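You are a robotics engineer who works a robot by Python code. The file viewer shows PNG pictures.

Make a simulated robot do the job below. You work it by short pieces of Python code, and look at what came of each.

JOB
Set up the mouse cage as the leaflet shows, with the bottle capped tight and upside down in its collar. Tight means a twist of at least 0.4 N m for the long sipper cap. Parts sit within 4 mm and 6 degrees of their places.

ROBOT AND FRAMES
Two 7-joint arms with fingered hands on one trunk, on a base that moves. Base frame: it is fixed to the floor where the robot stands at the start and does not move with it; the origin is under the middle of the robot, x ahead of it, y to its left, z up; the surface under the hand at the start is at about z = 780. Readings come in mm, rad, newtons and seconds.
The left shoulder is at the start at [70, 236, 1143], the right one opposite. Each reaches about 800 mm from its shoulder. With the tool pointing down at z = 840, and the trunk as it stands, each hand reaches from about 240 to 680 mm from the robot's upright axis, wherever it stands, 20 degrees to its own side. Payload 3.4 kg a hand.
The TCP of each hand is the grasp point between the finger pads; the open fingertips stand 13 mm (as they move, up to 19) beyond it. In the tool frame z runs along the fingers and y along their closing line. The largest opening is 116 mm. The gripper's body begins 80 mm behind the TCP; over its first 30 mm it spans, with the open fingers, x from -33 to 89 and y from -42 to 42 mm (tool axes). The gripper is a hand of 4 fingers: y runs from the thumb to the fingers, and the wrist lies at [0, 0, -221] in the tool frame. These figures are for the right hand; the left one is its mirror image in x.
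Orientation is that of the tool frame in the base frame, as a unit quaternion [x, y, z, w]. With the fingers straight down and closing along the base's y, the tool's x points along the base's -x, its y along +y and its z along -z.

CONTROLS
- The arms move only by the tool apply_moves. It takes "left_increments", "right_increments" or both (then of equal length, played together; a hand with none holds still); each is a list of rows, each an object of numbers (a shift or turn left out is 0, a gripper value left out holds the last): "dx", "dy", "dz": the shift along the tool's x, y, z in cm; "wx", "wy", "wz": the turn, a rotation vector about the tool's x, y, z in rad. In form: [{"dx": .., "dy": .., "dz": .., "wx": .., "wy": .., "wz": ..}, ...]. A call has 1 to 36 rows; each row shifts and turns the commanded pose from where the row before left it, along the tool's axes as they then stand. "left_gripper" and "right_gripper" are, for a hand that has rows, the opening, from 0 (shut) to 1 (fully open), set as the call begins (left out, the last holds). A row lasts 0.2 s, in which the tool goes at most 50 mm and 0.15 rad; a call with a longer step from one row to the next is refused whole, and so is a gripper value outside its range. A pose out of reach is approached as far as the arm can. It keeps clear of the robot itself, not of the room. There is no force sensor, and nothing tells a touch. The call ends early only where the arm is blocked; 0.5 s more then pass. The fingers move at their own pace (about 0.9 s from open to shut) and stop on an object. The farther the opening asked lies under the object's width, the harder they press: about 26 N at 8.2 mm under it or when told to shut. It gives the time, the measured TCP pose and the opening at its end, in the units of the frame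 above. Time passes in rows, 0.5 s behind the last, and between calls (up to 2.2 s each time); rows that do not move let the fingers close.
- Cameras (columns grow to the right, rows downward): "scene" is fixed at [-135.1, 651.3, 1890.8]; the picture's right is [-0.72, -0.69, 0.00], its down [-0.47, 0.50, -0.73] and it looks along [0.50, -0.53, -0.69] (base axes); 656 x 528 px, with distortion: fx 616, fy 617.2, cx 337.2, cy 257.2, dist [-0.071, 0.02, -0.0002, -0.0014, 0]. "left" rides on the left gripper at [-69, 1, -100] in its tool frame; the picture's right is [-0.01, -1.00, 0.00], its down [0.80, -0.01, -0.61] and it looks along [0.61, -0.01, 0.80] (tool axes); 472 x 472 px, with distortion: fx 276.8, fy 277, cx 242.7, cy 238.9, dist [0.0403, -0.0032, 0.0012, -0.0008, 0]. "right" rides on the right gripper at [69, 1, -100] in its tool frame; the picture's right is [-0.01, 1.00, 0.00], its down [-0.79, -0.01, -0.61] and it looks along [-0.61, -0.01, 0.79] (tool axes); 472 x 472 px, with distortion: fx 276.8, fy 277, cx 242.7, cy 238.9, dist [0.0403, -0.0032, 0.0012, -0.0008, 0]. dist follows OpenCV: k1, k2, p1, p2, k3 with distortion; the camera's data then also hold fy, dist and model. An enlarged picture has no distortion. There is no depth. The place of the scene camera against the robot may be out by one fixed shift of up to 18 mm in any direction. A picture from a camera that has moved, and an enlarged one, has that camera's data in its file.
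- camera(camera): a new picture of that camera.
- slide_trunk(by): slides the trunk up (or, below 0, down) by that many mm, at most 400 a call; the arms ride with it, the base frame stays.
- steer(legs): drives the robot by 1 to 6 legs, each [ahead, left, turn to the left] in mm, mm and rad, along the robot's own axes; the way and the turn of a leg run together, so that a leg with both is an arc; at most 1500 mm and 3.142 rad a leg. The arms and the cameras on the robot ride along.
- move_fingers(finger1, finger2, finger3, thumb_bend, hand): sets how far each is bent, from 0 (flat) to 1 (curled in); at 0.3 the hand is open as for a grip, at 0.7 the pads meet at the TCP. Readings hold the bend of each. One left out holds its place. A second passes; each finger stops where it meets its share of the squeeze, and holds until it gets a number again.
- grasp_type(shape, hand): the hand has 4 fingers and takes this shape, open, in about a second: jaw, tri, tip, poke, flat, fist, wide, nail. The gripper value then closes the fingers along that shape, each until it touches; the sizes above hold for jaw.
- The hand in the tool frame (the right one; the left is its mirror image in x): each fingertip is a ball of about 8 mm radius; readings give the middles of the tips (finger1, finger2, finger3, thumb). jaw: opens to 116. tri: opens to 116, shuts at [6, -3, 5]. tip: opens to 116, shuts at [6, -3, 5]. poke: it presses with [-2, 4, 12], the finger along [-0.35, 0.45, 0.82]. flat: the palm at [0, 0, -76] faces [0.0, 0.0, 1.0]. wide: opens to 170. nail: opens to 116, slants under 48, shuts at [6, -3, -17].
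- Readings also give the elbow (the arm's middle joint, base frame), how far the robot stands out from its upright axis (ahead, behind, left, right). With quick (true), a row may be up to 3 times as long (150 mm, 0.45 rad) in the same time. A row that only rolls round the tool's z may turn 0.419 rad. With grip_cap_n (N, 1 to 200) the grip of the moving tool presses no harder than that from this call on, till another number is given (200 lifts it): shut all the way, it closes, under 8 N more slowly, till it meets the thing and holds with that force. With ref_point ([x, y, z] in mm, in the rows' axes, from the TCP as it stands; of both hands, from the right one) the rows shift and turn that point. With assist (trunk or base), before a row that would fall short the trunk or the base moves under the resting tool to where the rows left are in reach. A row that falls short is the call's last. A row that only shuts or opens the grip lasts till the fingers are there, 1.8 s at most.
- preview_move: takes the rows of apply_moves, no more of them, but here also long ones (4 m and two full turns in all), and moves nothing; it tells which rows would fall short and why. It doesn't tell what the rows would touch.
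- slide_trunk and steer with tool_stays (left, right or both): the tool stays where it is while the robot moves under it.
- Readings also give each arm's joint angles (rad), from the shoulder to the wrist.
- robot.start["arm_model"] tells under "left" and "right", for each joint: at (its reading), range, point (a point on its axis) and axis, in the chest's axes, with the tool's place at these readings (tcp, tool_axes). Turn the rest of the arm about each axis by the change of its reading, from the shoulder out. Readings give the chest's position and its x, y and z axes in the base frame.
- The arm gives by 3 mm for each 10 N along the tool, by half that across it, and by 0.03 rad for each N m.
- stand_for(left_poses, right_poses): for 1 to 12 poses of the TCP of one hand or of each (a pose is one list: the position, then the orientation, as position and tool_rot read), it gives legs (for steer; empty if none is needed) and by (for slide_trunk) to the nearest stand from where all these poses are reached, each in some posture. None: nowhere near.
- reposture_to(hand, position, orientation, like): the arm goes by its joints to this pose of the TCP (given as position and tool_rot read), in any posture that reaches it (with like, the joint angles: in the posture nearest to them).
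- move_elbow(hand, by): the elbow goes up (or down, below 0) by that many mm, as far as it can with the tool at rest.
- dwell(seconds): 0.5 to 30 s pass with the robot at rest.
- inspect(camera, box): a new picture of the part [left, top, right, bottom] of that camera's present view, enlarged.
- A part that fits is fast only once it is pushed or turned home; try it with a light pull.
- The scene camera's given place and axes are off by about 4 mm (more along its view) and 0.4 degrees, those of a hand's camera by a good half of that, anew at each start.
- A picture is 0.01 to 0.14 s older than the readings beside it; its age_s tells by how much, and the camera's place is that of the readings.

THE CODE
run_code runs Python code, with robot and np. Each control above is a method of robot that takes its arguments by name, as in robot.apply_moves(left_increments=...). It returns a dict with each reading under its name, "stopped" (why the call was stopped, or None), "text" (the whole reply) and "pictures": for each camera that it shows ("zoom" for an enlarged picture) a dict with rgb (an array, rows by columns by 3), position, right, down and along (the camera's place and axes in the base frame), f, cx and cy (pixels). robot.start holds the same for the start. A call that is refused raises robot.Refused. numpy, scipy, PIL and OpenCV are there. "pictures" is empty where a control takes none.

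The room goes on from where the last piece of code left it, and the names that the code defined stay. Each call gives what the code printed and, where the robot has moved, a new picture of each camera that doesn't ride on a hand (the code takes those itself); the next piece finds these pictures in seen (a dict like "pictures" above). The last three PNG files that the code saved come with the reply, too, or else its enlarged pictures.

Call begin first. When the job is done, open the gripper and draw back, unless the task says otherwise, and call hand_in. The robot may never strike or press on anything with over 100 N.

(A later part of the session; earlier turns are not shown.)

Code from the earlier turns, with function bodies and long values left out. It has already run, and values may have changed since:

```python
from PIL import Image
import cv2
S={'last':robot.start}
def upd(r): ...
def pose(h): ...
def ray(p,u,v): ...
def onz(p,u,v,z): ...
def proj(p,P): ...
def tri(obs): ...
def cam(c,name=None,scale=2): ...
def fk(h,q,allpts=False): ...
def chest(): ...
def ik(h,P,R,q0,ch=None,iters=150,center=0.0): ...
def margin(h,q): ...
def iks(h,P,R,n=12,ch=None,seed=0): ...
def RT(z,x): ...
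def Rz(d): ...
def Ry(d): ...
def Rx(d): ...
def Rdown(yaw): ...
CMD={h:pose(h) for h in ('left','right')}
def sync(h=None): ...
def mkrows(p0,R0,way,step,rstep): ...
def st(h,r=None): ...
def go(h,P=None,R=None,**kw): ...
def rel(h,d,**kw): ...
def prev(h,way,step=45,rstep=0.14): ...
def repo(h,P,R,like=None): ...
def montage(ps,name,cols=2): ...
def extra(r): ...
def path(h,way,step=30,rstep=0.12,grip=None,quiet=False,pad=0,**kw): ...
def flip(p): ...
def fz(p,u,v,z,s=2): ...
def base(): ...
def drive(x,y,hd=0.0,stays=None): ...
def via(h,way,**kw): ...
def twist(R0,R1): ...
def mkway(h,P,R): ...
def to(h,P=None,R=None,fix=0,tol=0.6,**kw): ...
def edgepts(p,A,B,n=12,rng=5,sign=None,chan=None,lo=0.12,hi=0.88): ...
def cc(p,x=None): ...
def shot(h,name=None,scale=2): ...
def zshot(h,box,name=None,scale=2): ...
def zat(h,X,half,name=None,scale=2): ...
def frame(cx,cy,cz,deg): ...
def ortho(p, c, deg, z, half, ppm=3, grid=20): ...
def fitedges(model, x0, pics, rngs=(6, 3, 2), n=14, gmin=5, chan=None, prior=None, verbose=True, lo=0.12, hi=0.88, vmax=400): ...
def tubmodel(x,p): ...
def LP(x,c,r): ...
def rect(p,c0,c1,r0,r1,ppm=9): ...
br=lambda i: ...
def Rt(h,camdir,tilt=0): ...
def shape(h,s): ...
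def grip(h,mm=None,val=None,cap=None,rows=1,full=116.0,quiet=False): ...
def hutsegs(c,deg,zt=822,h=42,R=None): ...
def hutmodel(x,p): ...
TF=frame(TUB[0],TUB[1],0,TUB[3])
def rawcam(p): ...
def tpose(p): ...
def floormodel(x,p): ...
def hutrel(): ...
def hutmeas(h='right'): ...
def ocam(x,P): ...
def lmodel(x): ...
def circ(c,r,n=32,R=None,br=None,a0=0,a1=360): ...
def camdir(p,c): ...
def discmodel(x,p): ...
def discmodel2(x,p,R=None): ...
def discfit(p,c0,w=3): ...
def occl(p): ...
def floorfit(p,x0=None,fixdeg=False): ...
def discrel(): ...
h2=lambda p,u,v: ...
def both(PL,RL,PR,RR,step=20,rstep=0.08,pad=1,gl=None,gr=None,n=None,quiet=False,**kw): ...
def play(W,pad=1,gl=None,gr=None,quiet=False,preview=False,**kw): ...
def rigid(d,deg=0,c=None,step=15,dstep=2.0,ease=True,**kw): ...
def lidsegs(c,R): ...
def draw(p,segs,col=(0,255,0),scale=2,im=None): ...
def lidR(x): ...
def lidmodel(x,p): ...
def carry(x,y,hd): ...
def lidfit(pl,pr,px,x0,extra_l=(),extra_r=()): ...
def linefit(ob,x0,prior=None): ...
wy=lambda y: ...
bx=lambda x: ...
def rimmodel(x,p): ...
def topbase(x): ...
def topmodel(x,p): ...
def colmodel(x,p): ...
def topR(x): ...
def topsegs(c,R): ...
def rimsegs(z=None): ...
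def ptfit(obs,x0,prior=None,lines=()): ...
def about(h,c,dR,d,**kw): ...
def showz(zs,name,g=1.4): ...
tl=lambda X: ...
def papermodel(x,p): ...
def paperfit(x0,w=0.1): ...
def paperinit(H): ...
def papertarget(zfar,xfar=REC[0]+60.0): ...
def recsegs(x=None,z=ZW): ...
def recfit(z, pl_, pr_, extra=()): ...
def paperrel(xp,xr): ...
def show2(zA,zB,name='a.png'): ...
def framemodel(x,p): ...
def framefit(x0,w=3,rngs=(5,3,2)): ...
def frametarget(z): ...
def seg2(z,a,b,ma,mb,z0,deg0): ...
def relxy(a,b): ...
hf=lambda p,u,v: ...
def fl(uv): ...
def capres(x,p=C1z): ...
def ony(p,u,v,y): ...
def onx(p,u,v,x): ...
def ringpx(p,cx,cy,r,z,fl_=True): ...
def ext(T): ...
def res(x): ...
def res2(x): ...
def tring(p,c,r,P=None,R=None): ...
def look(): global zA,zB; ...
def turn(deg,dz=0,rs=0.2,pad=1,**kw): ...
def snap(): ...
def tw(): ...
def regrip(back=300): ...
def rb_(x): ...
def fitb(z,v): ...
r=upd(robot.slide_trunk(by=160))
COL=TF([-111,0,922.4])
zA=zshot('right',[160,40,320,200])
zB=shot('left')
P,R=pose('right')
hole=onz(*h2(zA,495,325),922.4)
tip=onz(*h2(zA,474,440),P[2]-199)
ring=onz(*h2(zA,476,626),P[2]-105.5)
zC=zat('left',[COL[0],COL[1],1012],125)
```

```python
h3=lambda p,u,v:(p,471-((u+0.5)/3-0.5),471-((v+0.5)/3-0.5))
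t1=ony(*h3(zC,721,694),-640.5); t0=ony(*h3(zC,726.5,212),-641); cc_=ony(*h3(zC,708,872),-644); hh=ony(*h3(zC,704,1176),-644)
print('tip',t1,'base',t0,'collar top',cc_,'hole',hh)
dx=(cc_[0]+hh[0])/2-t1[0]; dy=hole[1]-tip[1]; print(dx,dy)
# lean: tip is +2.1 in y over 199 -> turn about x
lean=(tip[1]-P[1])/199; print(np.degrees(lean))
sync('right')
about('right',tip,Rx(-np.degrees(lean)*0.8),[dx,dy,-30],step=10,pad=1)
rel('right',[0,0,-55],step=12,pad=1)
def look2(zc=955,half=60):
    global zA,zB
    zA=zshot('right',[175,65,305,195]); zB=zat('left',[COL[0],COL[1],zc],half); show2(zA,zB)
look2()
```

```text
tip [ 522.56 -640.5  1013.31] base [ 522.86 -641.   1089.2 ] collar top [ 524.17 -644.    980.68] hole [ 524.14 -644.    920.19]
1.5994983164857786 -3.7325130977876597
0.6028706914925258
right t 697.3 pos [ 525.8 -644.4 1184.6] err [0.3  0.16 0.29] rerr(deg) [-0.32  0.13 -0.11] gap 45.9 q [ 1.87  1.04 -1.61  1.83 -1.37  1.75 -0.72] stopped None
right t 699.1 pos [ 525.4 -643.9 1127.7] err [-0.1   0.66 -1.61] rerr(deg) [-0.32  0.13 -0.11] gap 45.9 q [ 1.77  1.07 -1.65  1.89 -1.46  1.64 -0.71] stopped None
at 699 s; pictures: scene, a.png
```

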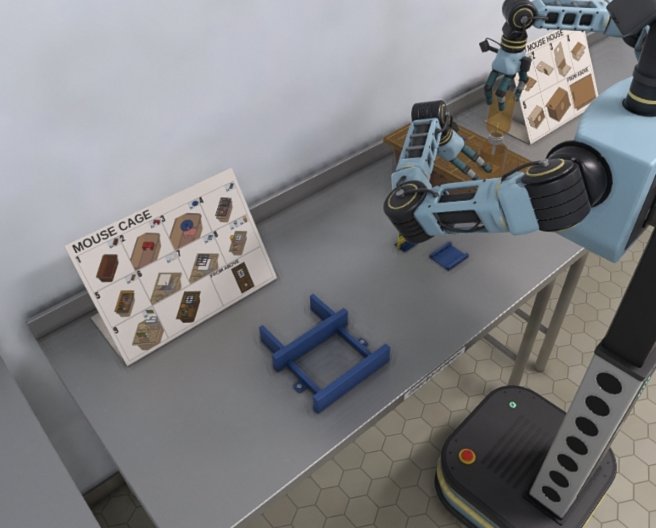

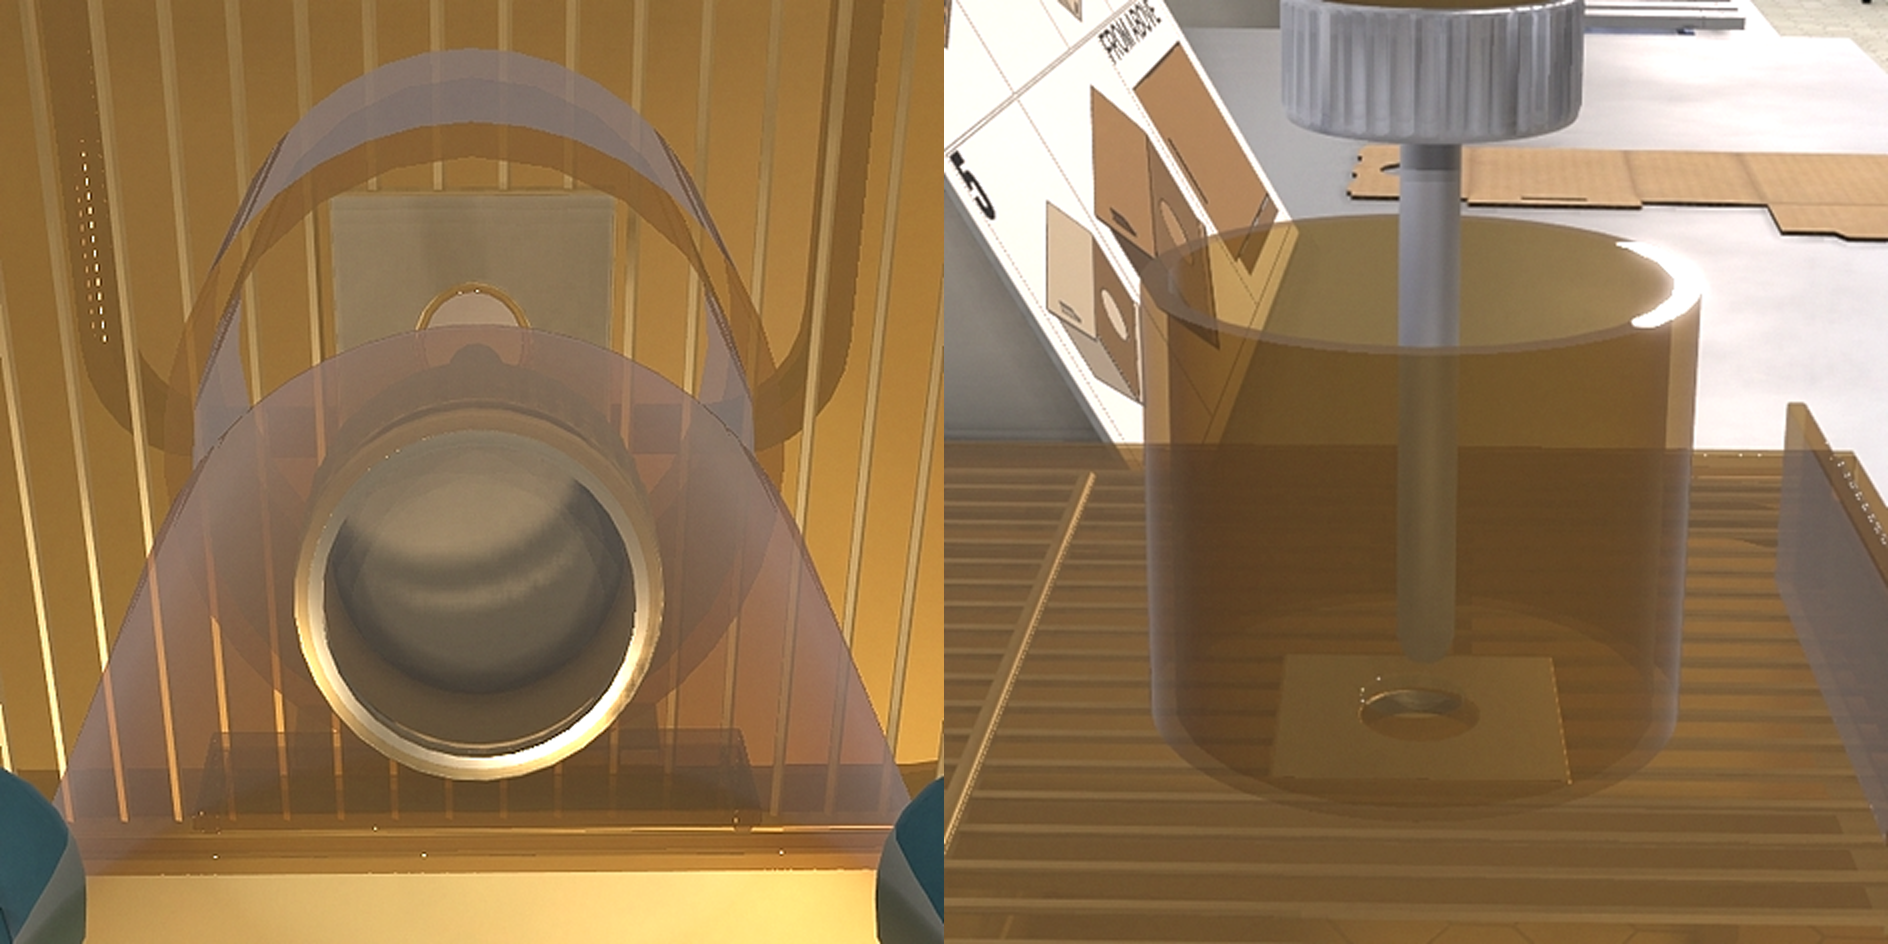

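```python
rel('right',[1.2,-0.2,-4],step=3,pad=0)
for k in range(3):
    rel('right',[0,0,-7],step=3,pad=1)
    if pose('right')[0][2]-CMD['right'][0][2]>2.5: break
look2(965,65)
```

```text
right t 700.1 pos [ 527.3 -643.4 1125.8] err [0.6  1.36 0.49] rerr(deg) [-0.32  0.13 -0.11] gap 45.9 q [ 1.76  1.07 -1.66  1.89 -1.46  1.63 -0.71] stopped None
right t 701.5 pos [ 526.  -645.4 1118.7] err [-0.7  -0.64  0.39] rerr(deg) [-0.32  0.13 -0.11] gap 45.9 q [ 1.75  1.07 -1.66  1.89 -1.48  1.62 -0.71] stopped None
right t 702.9 pos [ 525.9 -645.  1112. ] err [-0.8  -0.24  0.69] rerr(deg) [-0.32  0.13 -0.11] gap 45.9 q [ 1.73  1.07 -1.67  1.89 -1.49  1.6  -0.72] stopped None
right t 704.3 pos [ 526.3 -644.6 1104.7] err [-0.4   0.16  0.39] rerr(deg) [-0.32  0.13 -0.11] gap 45.9 q [ 1.72  1.07 -1.67  1.89 -1.5   1.59 -0.71] stopped None
at 704 s; pictures: scene, a.png
```

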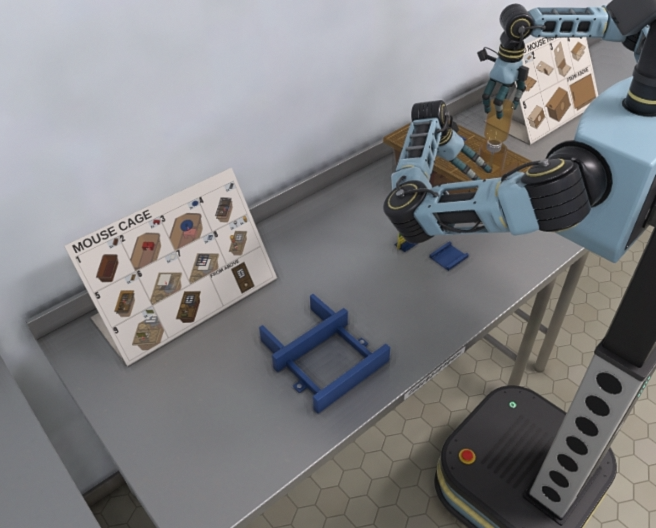

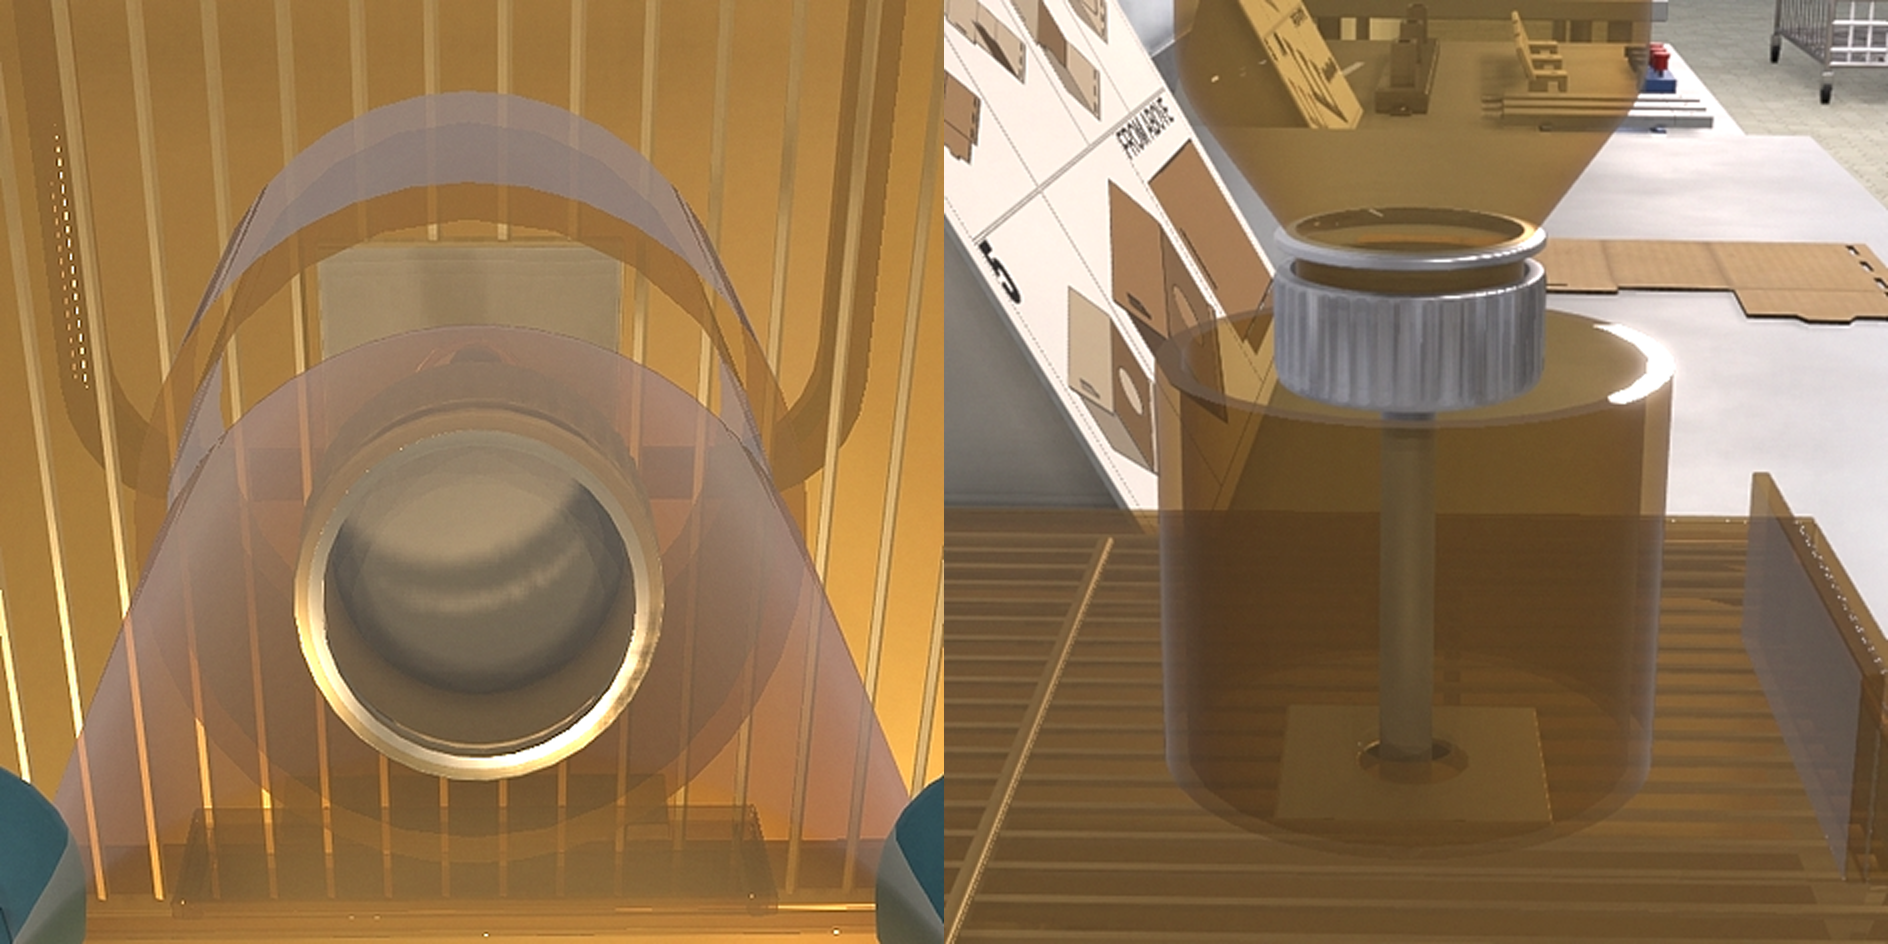

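```python
rel('right',[-0.4,0.5,-20],step=5,pad=0)
for k in range(4):
    rel('right',[0,0,-7],step=3,pad=1)
    if pose('right')[0][2]-CMD['right'][0][2]>2.5: break
look2(965,65)
```

```text
right t 705.9 pos [ 526.1 -643.7 1083.6] err [-0.2   0.56 -0.71] rerr(deg) [-0.32  0.13 -0.11] gap 45.9 q [ 1.72  1.07 -1.73  1.9  -1.52  1.53 -0.71] stopped None
right t 707.3 pos [ 526.9 -645.2 1077.2] err [ 0.6  -0.94 -0.11] rerr(deg) [-0.32  0.13 -0.11] gap 45.9 q [ 1.7   1.07 -1.73  1.9  -1.53  1.52 -0.71] stopped None
right t 708.7 pos [ 524.6 -644.5 1070. ] err [-1.7  -0.24 -0.31] rerr(deg) [-0.32  0.13 -0.11] gap 45.9 q [ 1.69  1.07 -1.74  1.9  -1.54  1.5  -0.71] stopped None
right t 710.1 pos [ 525.2 -643.3 1065.2] err [-1.1   0.96  1.89] rerr(deg) [-0.32  0.13 -0.11] gap 45.9 q [ 1.68  1.07 -1.74  1.9  -1.55  1.49 -0.7 ] stopped None
right t 711.5 pos [ 526.5 -644.1 1057.6] err [0.2  0.16 1.29] rerr(deg) [-0.32  0.13 -0.11] gap 45.9 q [ 1.67  1.07 -1.75  1.9  -1.57  1.48 -0.7 ] stopped None
at 712 s; pictures: scene, a.png
```

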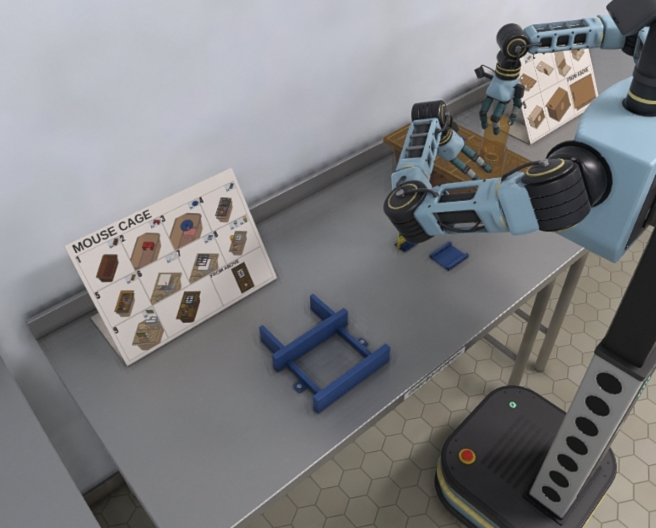

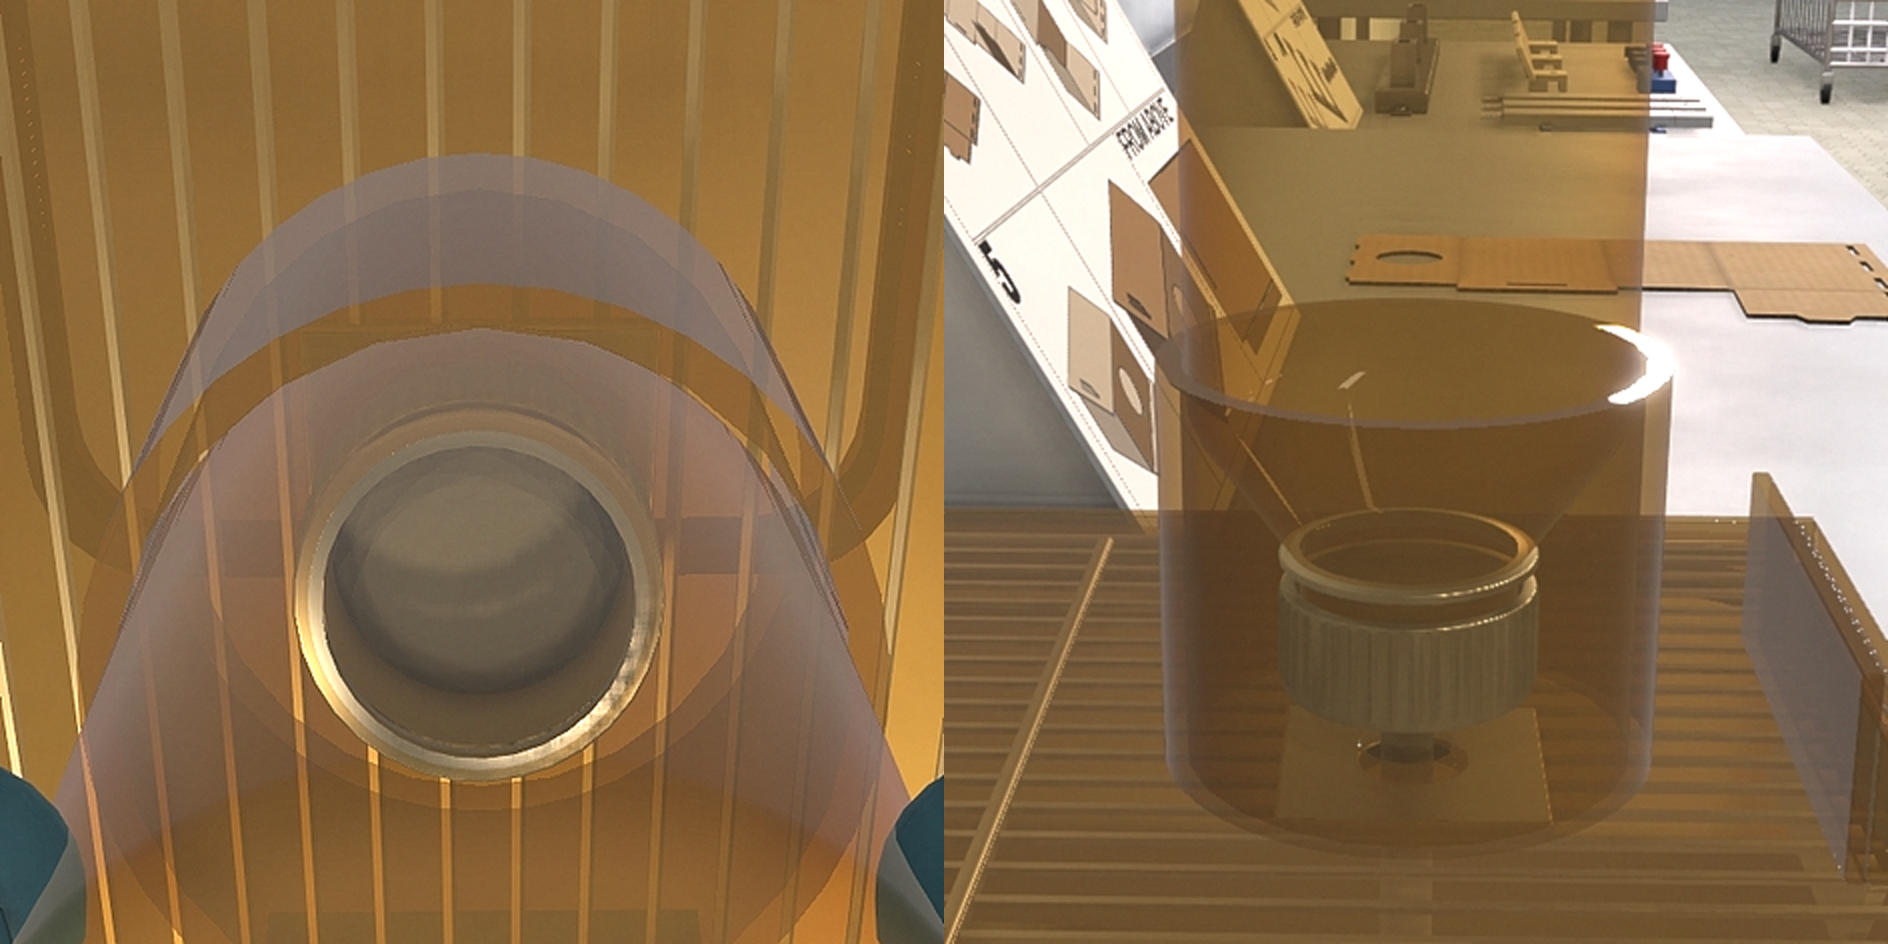

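```python
rel('right',[0,0,-6],step=3,pad=1)
for k in range(6):
    rel('right',[0,0,-2],step=2,pad=1)
    if pose('right')[0][2]-CMD['right'][0][2]>2.6: break
look2(965,65)
```

```text
right t 712.7 pos [ 526.4 -645.5 1052.3] err [ 0.1  -1.24  1.99] rerr(deg) [-0.32  0.13 -0.11] gap 45.9 q [ 1.66  1.07 -1.75  1.89 -1.57  1.47 -0.71] stopped None
right t 713.7 pos [ 526.6 -643.8 1050.9] err [0.3  0.46 2.59] rerr(deg) [-0.32  0.13 -0.11] gap 45.9 q [ 1.65  1.07 -1.75  1.89 -1.58  1.46 -0.71] stopped None
right t 714.7 pos [ 526.5 -643.2 1046.5] err [0.2  1.06 0.19] rerr(deg) [-0.2   0.13 -0.11] gap 46.2 q [ 1.65  1.06 -1.76  1.89 -1.58  1.46 -0.71] stopped None
right t 715.7 pos [ 526.  -643.1 1046.2] err [-0.3   1.16  1.89] rerr(deg) [-0.2   0.02 -0.11] gap 46.2 q [ 1.64  1.07 -1.76  1.89 -1.58  1.45 -0.71] stopped None
right t 716.7 pos [ 526.2 -642.8 1046. ] err [-0.1   1.46  3.69] rerr(deg) [-0.09  0.01  0.  ] gap 46.2 q [ 1.64  1.06 -1.76  1.89 -1.58  1.45 -0.71] stopped None
at 717 s; pictures: scene, a.png
```

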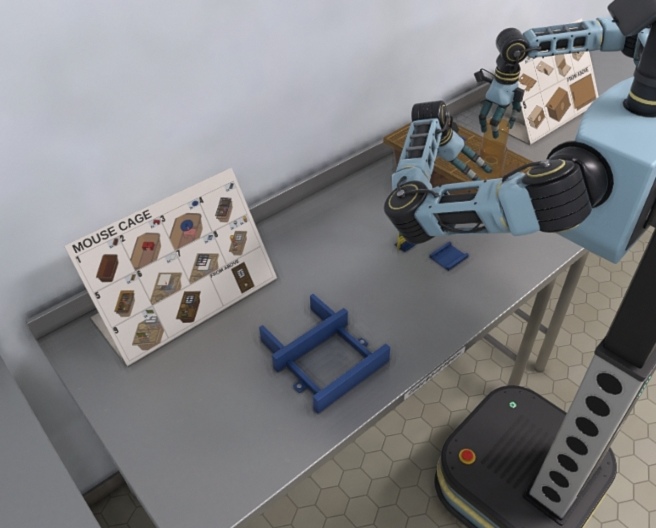

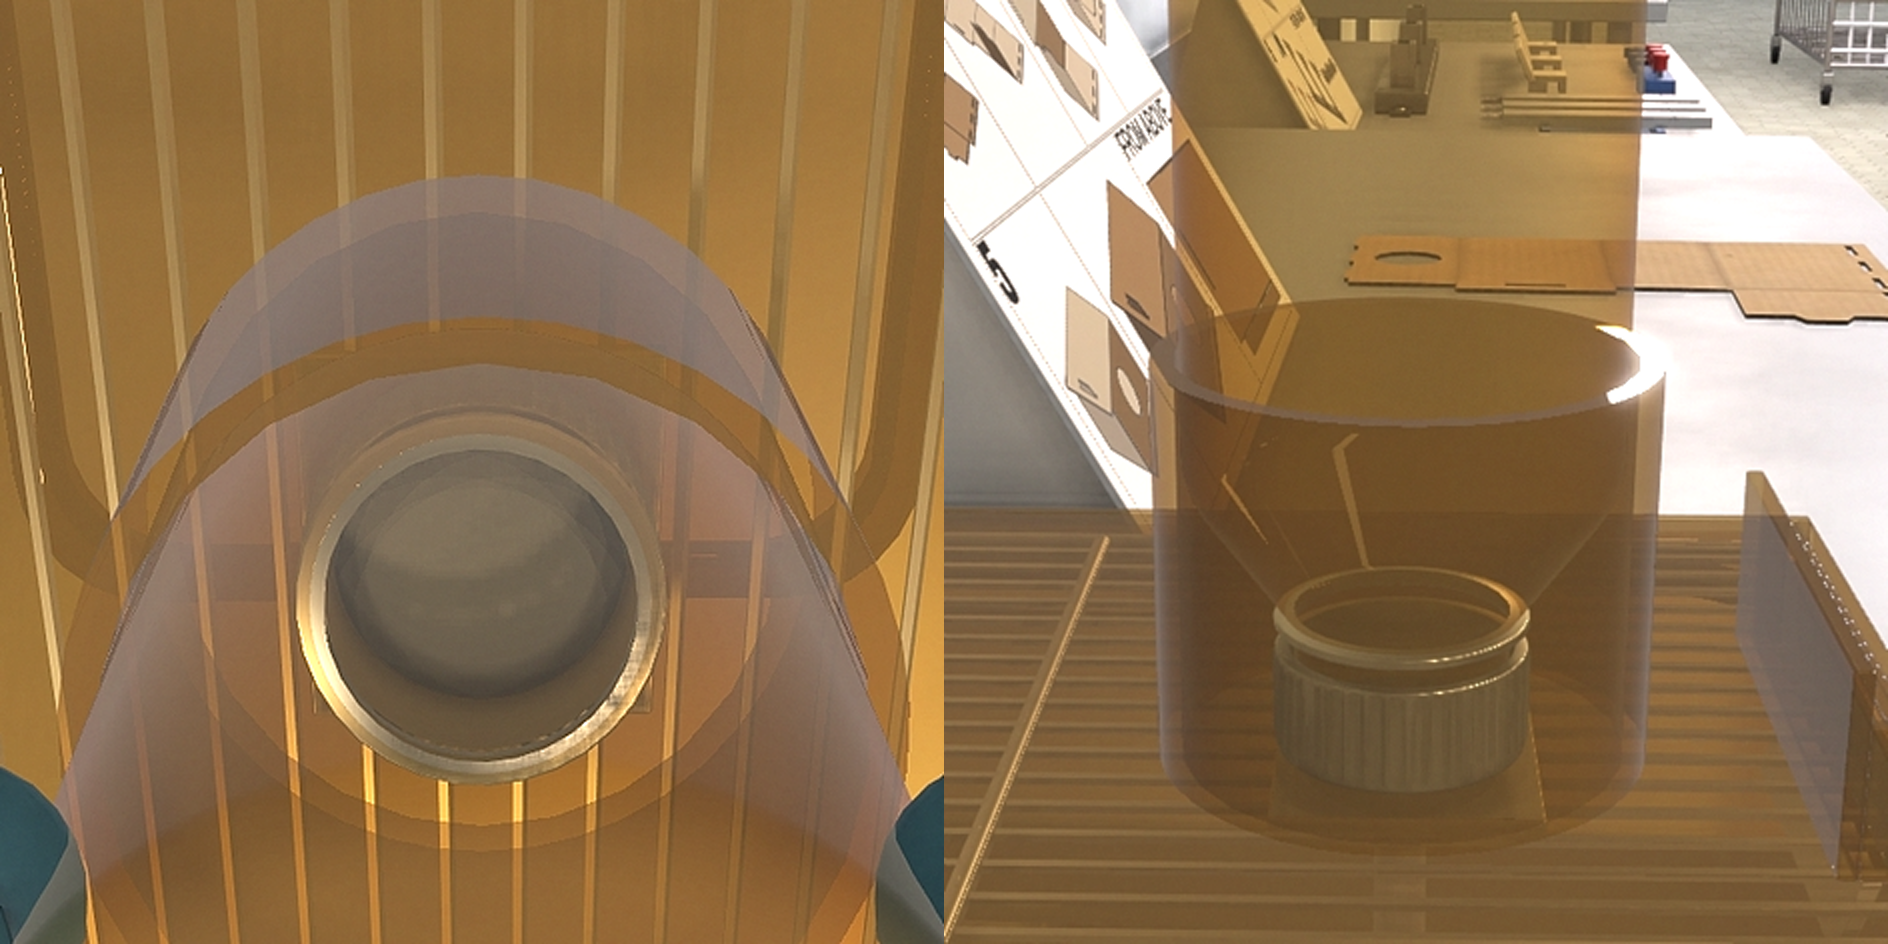

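```python
rel('right',[0,0,2.8],step=2,pad=0)
grip('right',60,rows=2); grip('right',90,rows=2)
rel('right',[0,0,70],step=20,pad=1)
look2(990,95)
zS=zat('left',TF([-173,30,938]),28,None)
Image.fromarray(cv2.resize(np.clip(flip(zS)*1.5,0,255).astype(np.uint8),None,fx=2,fy=2,interpolation=cv2.INTER_CUBIC)).save('b.png')
```

```text
right t 717.7 pos [ 526.2 -643.1 1048. ] err [-0.1   1.16  2.89] rerr(deg) [ 0.03  0.13 -0.  ] gap 46.2 q [ 1.64  1.07 -1.75  1.89 -1.58  1.45 -0.71] stopped None
right gap 59.7 bend [0.49, 0.49, 0.49, 0.48] tips [[19.0, 38.0, 4.2], [-18.9, 38.0, 4.7], [-19.2, -38.3, 4.1], [19.2, -39.2, 3.5]] pos [525.1, -644.8, 1046.0] {} None
right gap 91.3 bend [0.39, 0.39, 0.39, 0.38] tips [[19.8, 53.0, 4.5], [-19.8, 53.2, 5.4], [-18.9, -52.8, 3.7], [19.0, -52.0, 5.6]] pos [525.1, -644.7, 1046.0] {} None
right t 721.3 pos [ 524.9 -643.9 1115.7] err [-1.4   0.36  0.59] rerr(deg) [-0.32  0.13 -0.11] gap 91.3 q [ 1.74  1.07 -1.66  1.9  -1.48  1.61 -0.71] stopped None
at 721 s; pictures: scene, a.png, b.png
```

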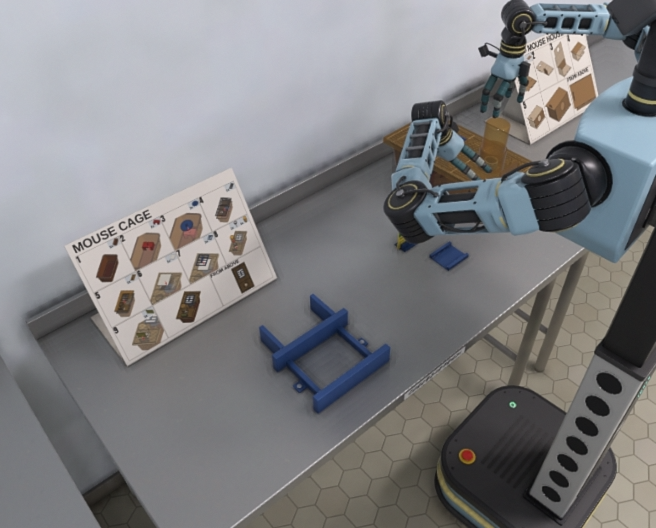

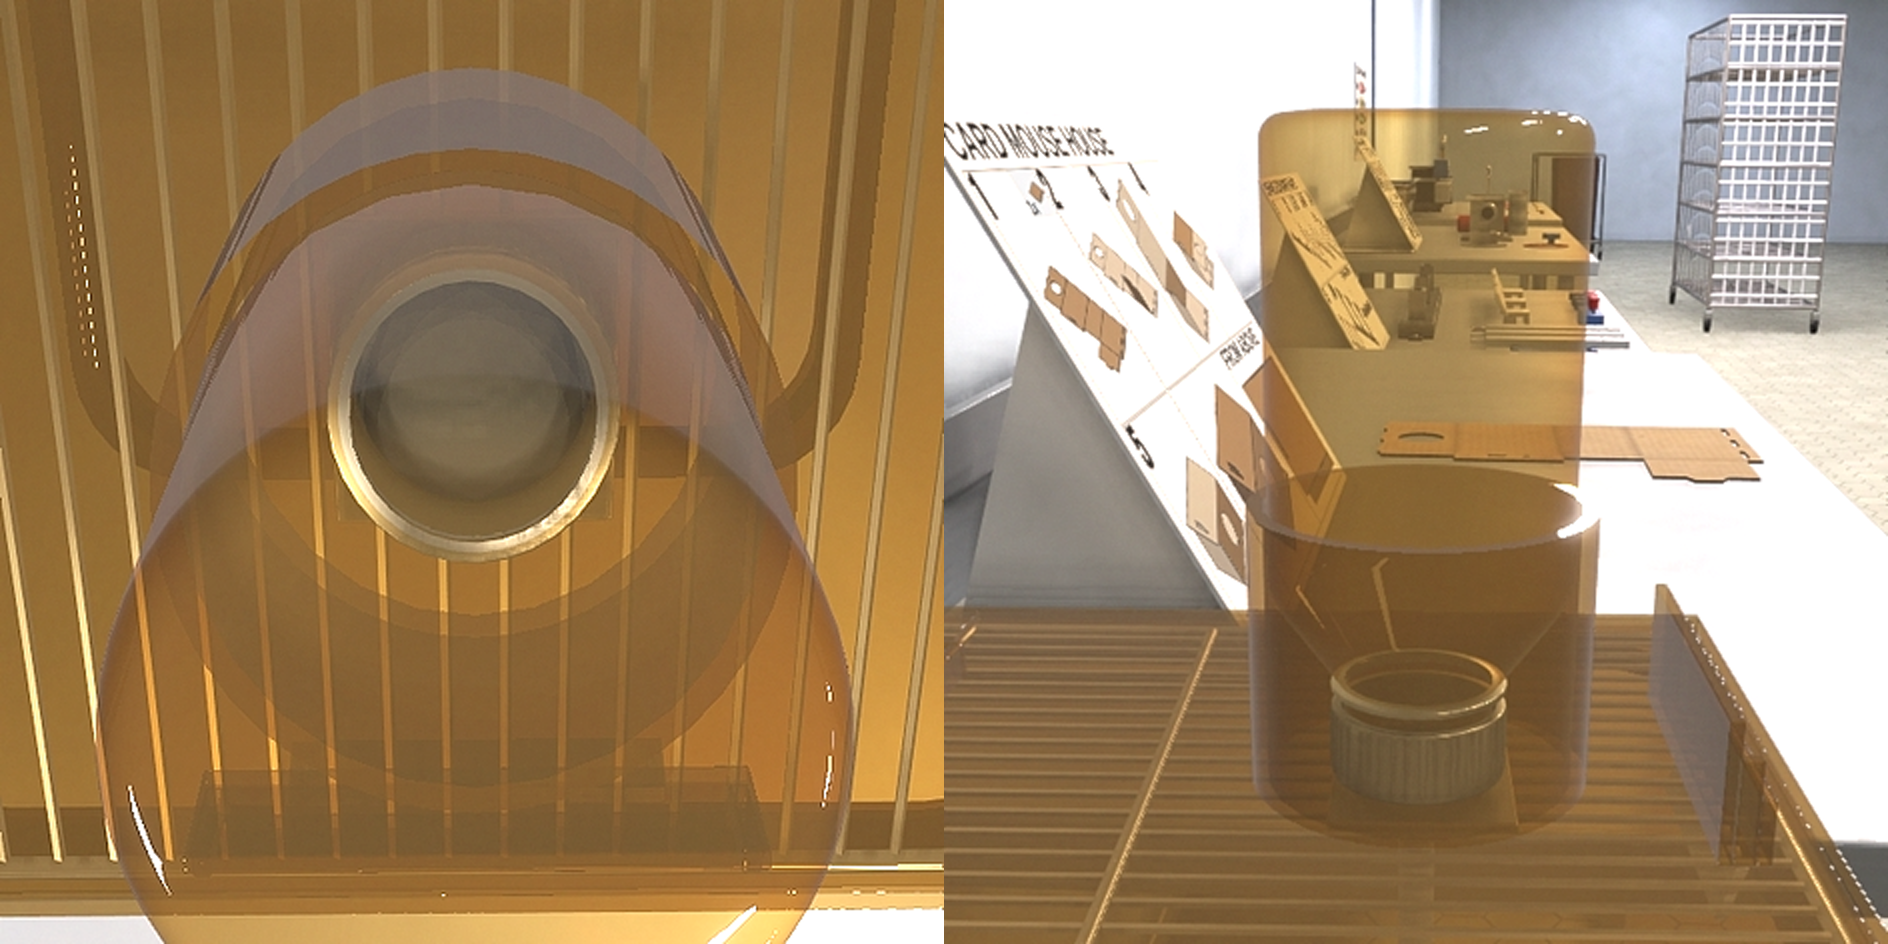

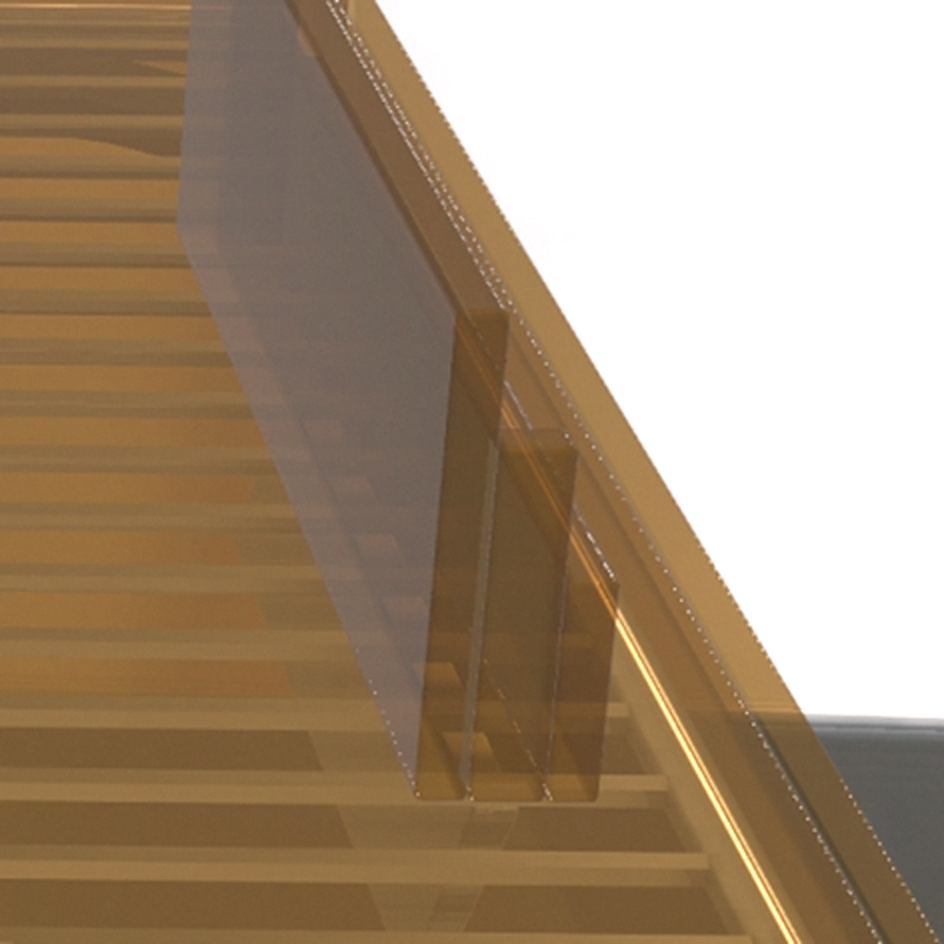

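```python
S1=zS; S1w=zat('left',TF([-173,0,938]),45)
to('right',[430,-680,1130],step=30)
shape('right','wide')
to('left',[540,-330,1030],step=30)
drive(30,-420,0)
r=upd(robot.slide_trunk(by=-60)); sync(); print(r['chest position'],pose('right')[0],pose('left')[0])
for cd in (180,200,215):
    R=Rt('right',cd,-30); c=np.array([np.cos(np.radians(cd)),np.sin(np.radians(cd)),0]); P=TF([-173,0,0])+c*85; P[2]=965
    print(cd,P,[(o[0].round(2),round(o[1],2),o[2].round()) for o in iks('right',P,R,n=5)])
for P in ([567,-316,825],[462,-592,965]):
    print(P,[(o[0].round(2),round(o[1],2),o[2].round()) for o in iks('left',P,Rt('left',-93,30),n=6)])
```

```text
right t 722.7 pos [ 431.7 -681.  1130.6] err [ 1.7 -1.   0.6] rerr(deg) [ 0.22 -0.35  0.  ] gap 91.3 q [ 1.77  1.43 -1.6   2.26 -1.45  1.69 -0.69] stopped None
left t 725.5 pos [ 537.9 -330.7 1029.1] err [-2.1 -0.7 -0.9] rerr(deg) [-0.15  0.05  0.16] gap 166.9 q [ 0.92  0.7  -1.04  1.76 -1.62  1.27  0.81] stopped None
base [  29.1  -415.     -0.01] stopped None {} out [575.0, 263.0, 470.0, 567.0]
left [ 497.3 -369.7 1028.8]
right [ 390.4 -719.  1130. ]
[33.2, -417.4, 1242.8] [ 388.1 -721.  1071.5] [ 496.1 -369.5  969.5]
180 [ 377.54 -638.63  965.  ] []
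200 [ 382.67 -667.7   965.  ] []
215 [ 392.91 -687.38  965.  ] [(array([ 0.98,  1.78, -1.39,  2.49, -1.94,  0.72,  1.78]), 0.03, array([  76., -926., 1263.])), (array([-0.59,  0.9 ,  0.4 ,  2.49, -2.08,  1.31,  1.46]), 0.03, array([  30., -873., 1094.]))]
[567, -316, 825] [(array([ 0.94,  0.51, -1.22,  1.1 , -1.56,  1.12, -2.81]), 0.19, array([ 312.,  -72., 1101.])), (array([ 1.59,  0.31, -2.53,  1.1 , -0.18,  0.67,  3.  ]), 0.0, array([ 369., -114., 1224.])), (array([ 0.57,  0.12, -0.26,  1.1 ,  0.75, -1.56,  0.14]), 0.45, array([ 272., -157., 1027.]))]
[462, -592, 965] [(array([ 1.3 ,  0.06, -1.52,  1.38, -1.67,  1.05, -1.92]), 0.46, array([ 367., -194., 1170.]))]
at 729 s; pictures: scene, 989_zoom.png
```

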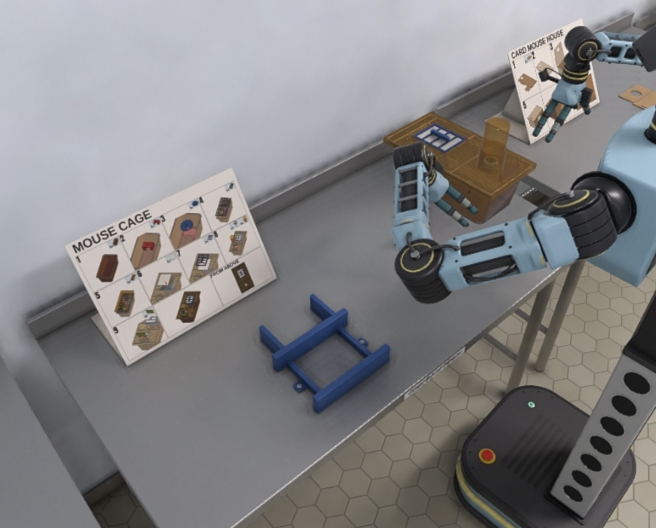

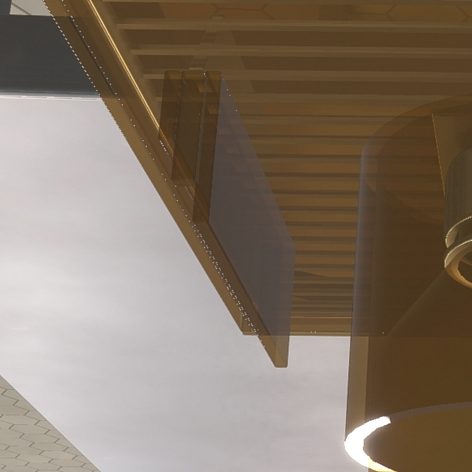

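```python
to('left',[500,-260,940],step=30)
K0=zat('left',[567,-362,815],55)
shape('left','jaw')
to('left',[520,-290,940],Rt('left',-93,30),step=30,rstep=0.2)
K1=zat('left',[567,-362,815],60)
to('left',[567,-320,890],Rt('left',-93,30),step=25)
K2=shot('left'); K2z=zat('left',[567,-362,815],80)
montage([cv2.resize(np.clip(z*1.2,0,255).astype(np.uint8),None,fx=2,fy=2,interpolation=cv2.INTER_CUBIC) for z in (flip(K0),K1['rgb'],K2['rgb'],K2z['rgb'])],'a.png')
```

```text
left t 730.6 pos [ 500.4 -261.1  938.2] err [ 0.4 -1.1 -1.8] rerr(deg) [0. 0. 0.] gap 166.9 q [ 0.81  0.94 -0.96  1.7  -1.47  1.26  0.5 ] stopped None
Traceback (most recent call last):
  File "code166", line 4, in <module>
    to('left',[520,-290,940],Rt('left',-93,30),step=30,rstep=0.2)
    ~~^^^^^^^^^^^^^^^^^^^^^^^^^^^^^^^^^^^^^^^^^^^^^^^^^^^^^^^^^^^
  File "code25", line 15, in to
    path(h,mkway(h,P,R),quiet=True,**kw)
    ~~~~^^^^^^^^^^^^^^^^^^^^^^^^^^^^^^^^
  File "code9", line 10, in path
    r=upd(robot.apply_moves(**a,**kw)); ex=extra(r)
          ~~~~~~~~~~~~~~~~~^^^^^^^^^^
Refused: row 8 steps farther than a row can; nothing moved
at 731 s; pictures: scene, 998_zoom.png
```

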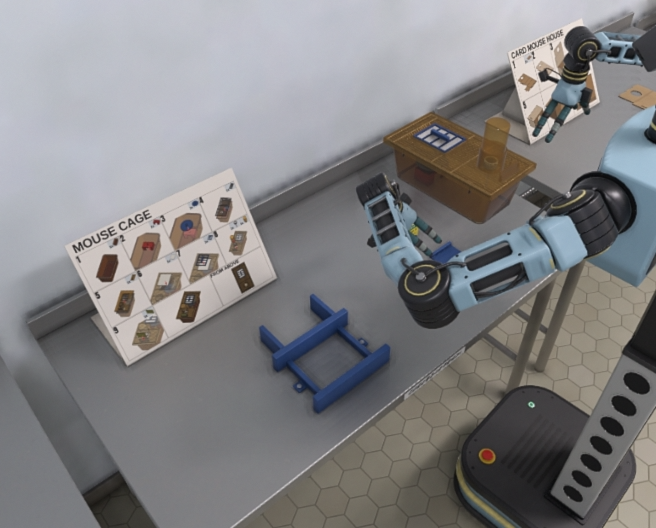

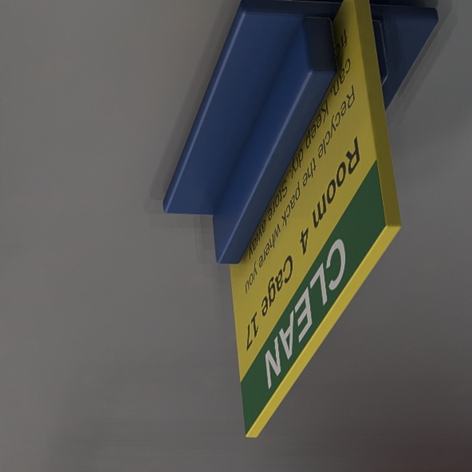

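```python
to('left',[520,-290,940],Rt('left',-93,30),step=30,rstep=0.14)
K1=zat('left',[567,-362,815],60)
to('left',[567,-320,890],Rt('left',-93,30),step=25)
K2=shot('left'); K2z=zat('left',[567,-362,815],80)
montage([cv2.resize(np.clip(z*1.2,0,255).astype(np.uint8),None,fx=2,fy=2,interpolation=cv2.INTER_CUBIC) for z in (flip(K0),K1['rgb'],K2['rgb'],K2z['rgb'])],'a.png')
```

```text
left t 736.9 pos [ 520.3 -291.5  941.5] err [ 0.3 -1.5  1.5] rerr(deg) [-0.18 -0.19 -0.22] gap 115.6 q [ 0.89  0.8  -1.    1.65 -1.6   1.33 -2.54] stopped None
left t 738.4 pos [ 564.6 -319.5  889.6] err [-2.4  0.5 -0.4] rerr(deg) [0.26 0.01 0.23] gap 115.6 q [ 0.93  0.57 -1.06  1.3  -1.66  1.28 -2.66] stopped None
at 738 s; pictures: scene, a.png
```

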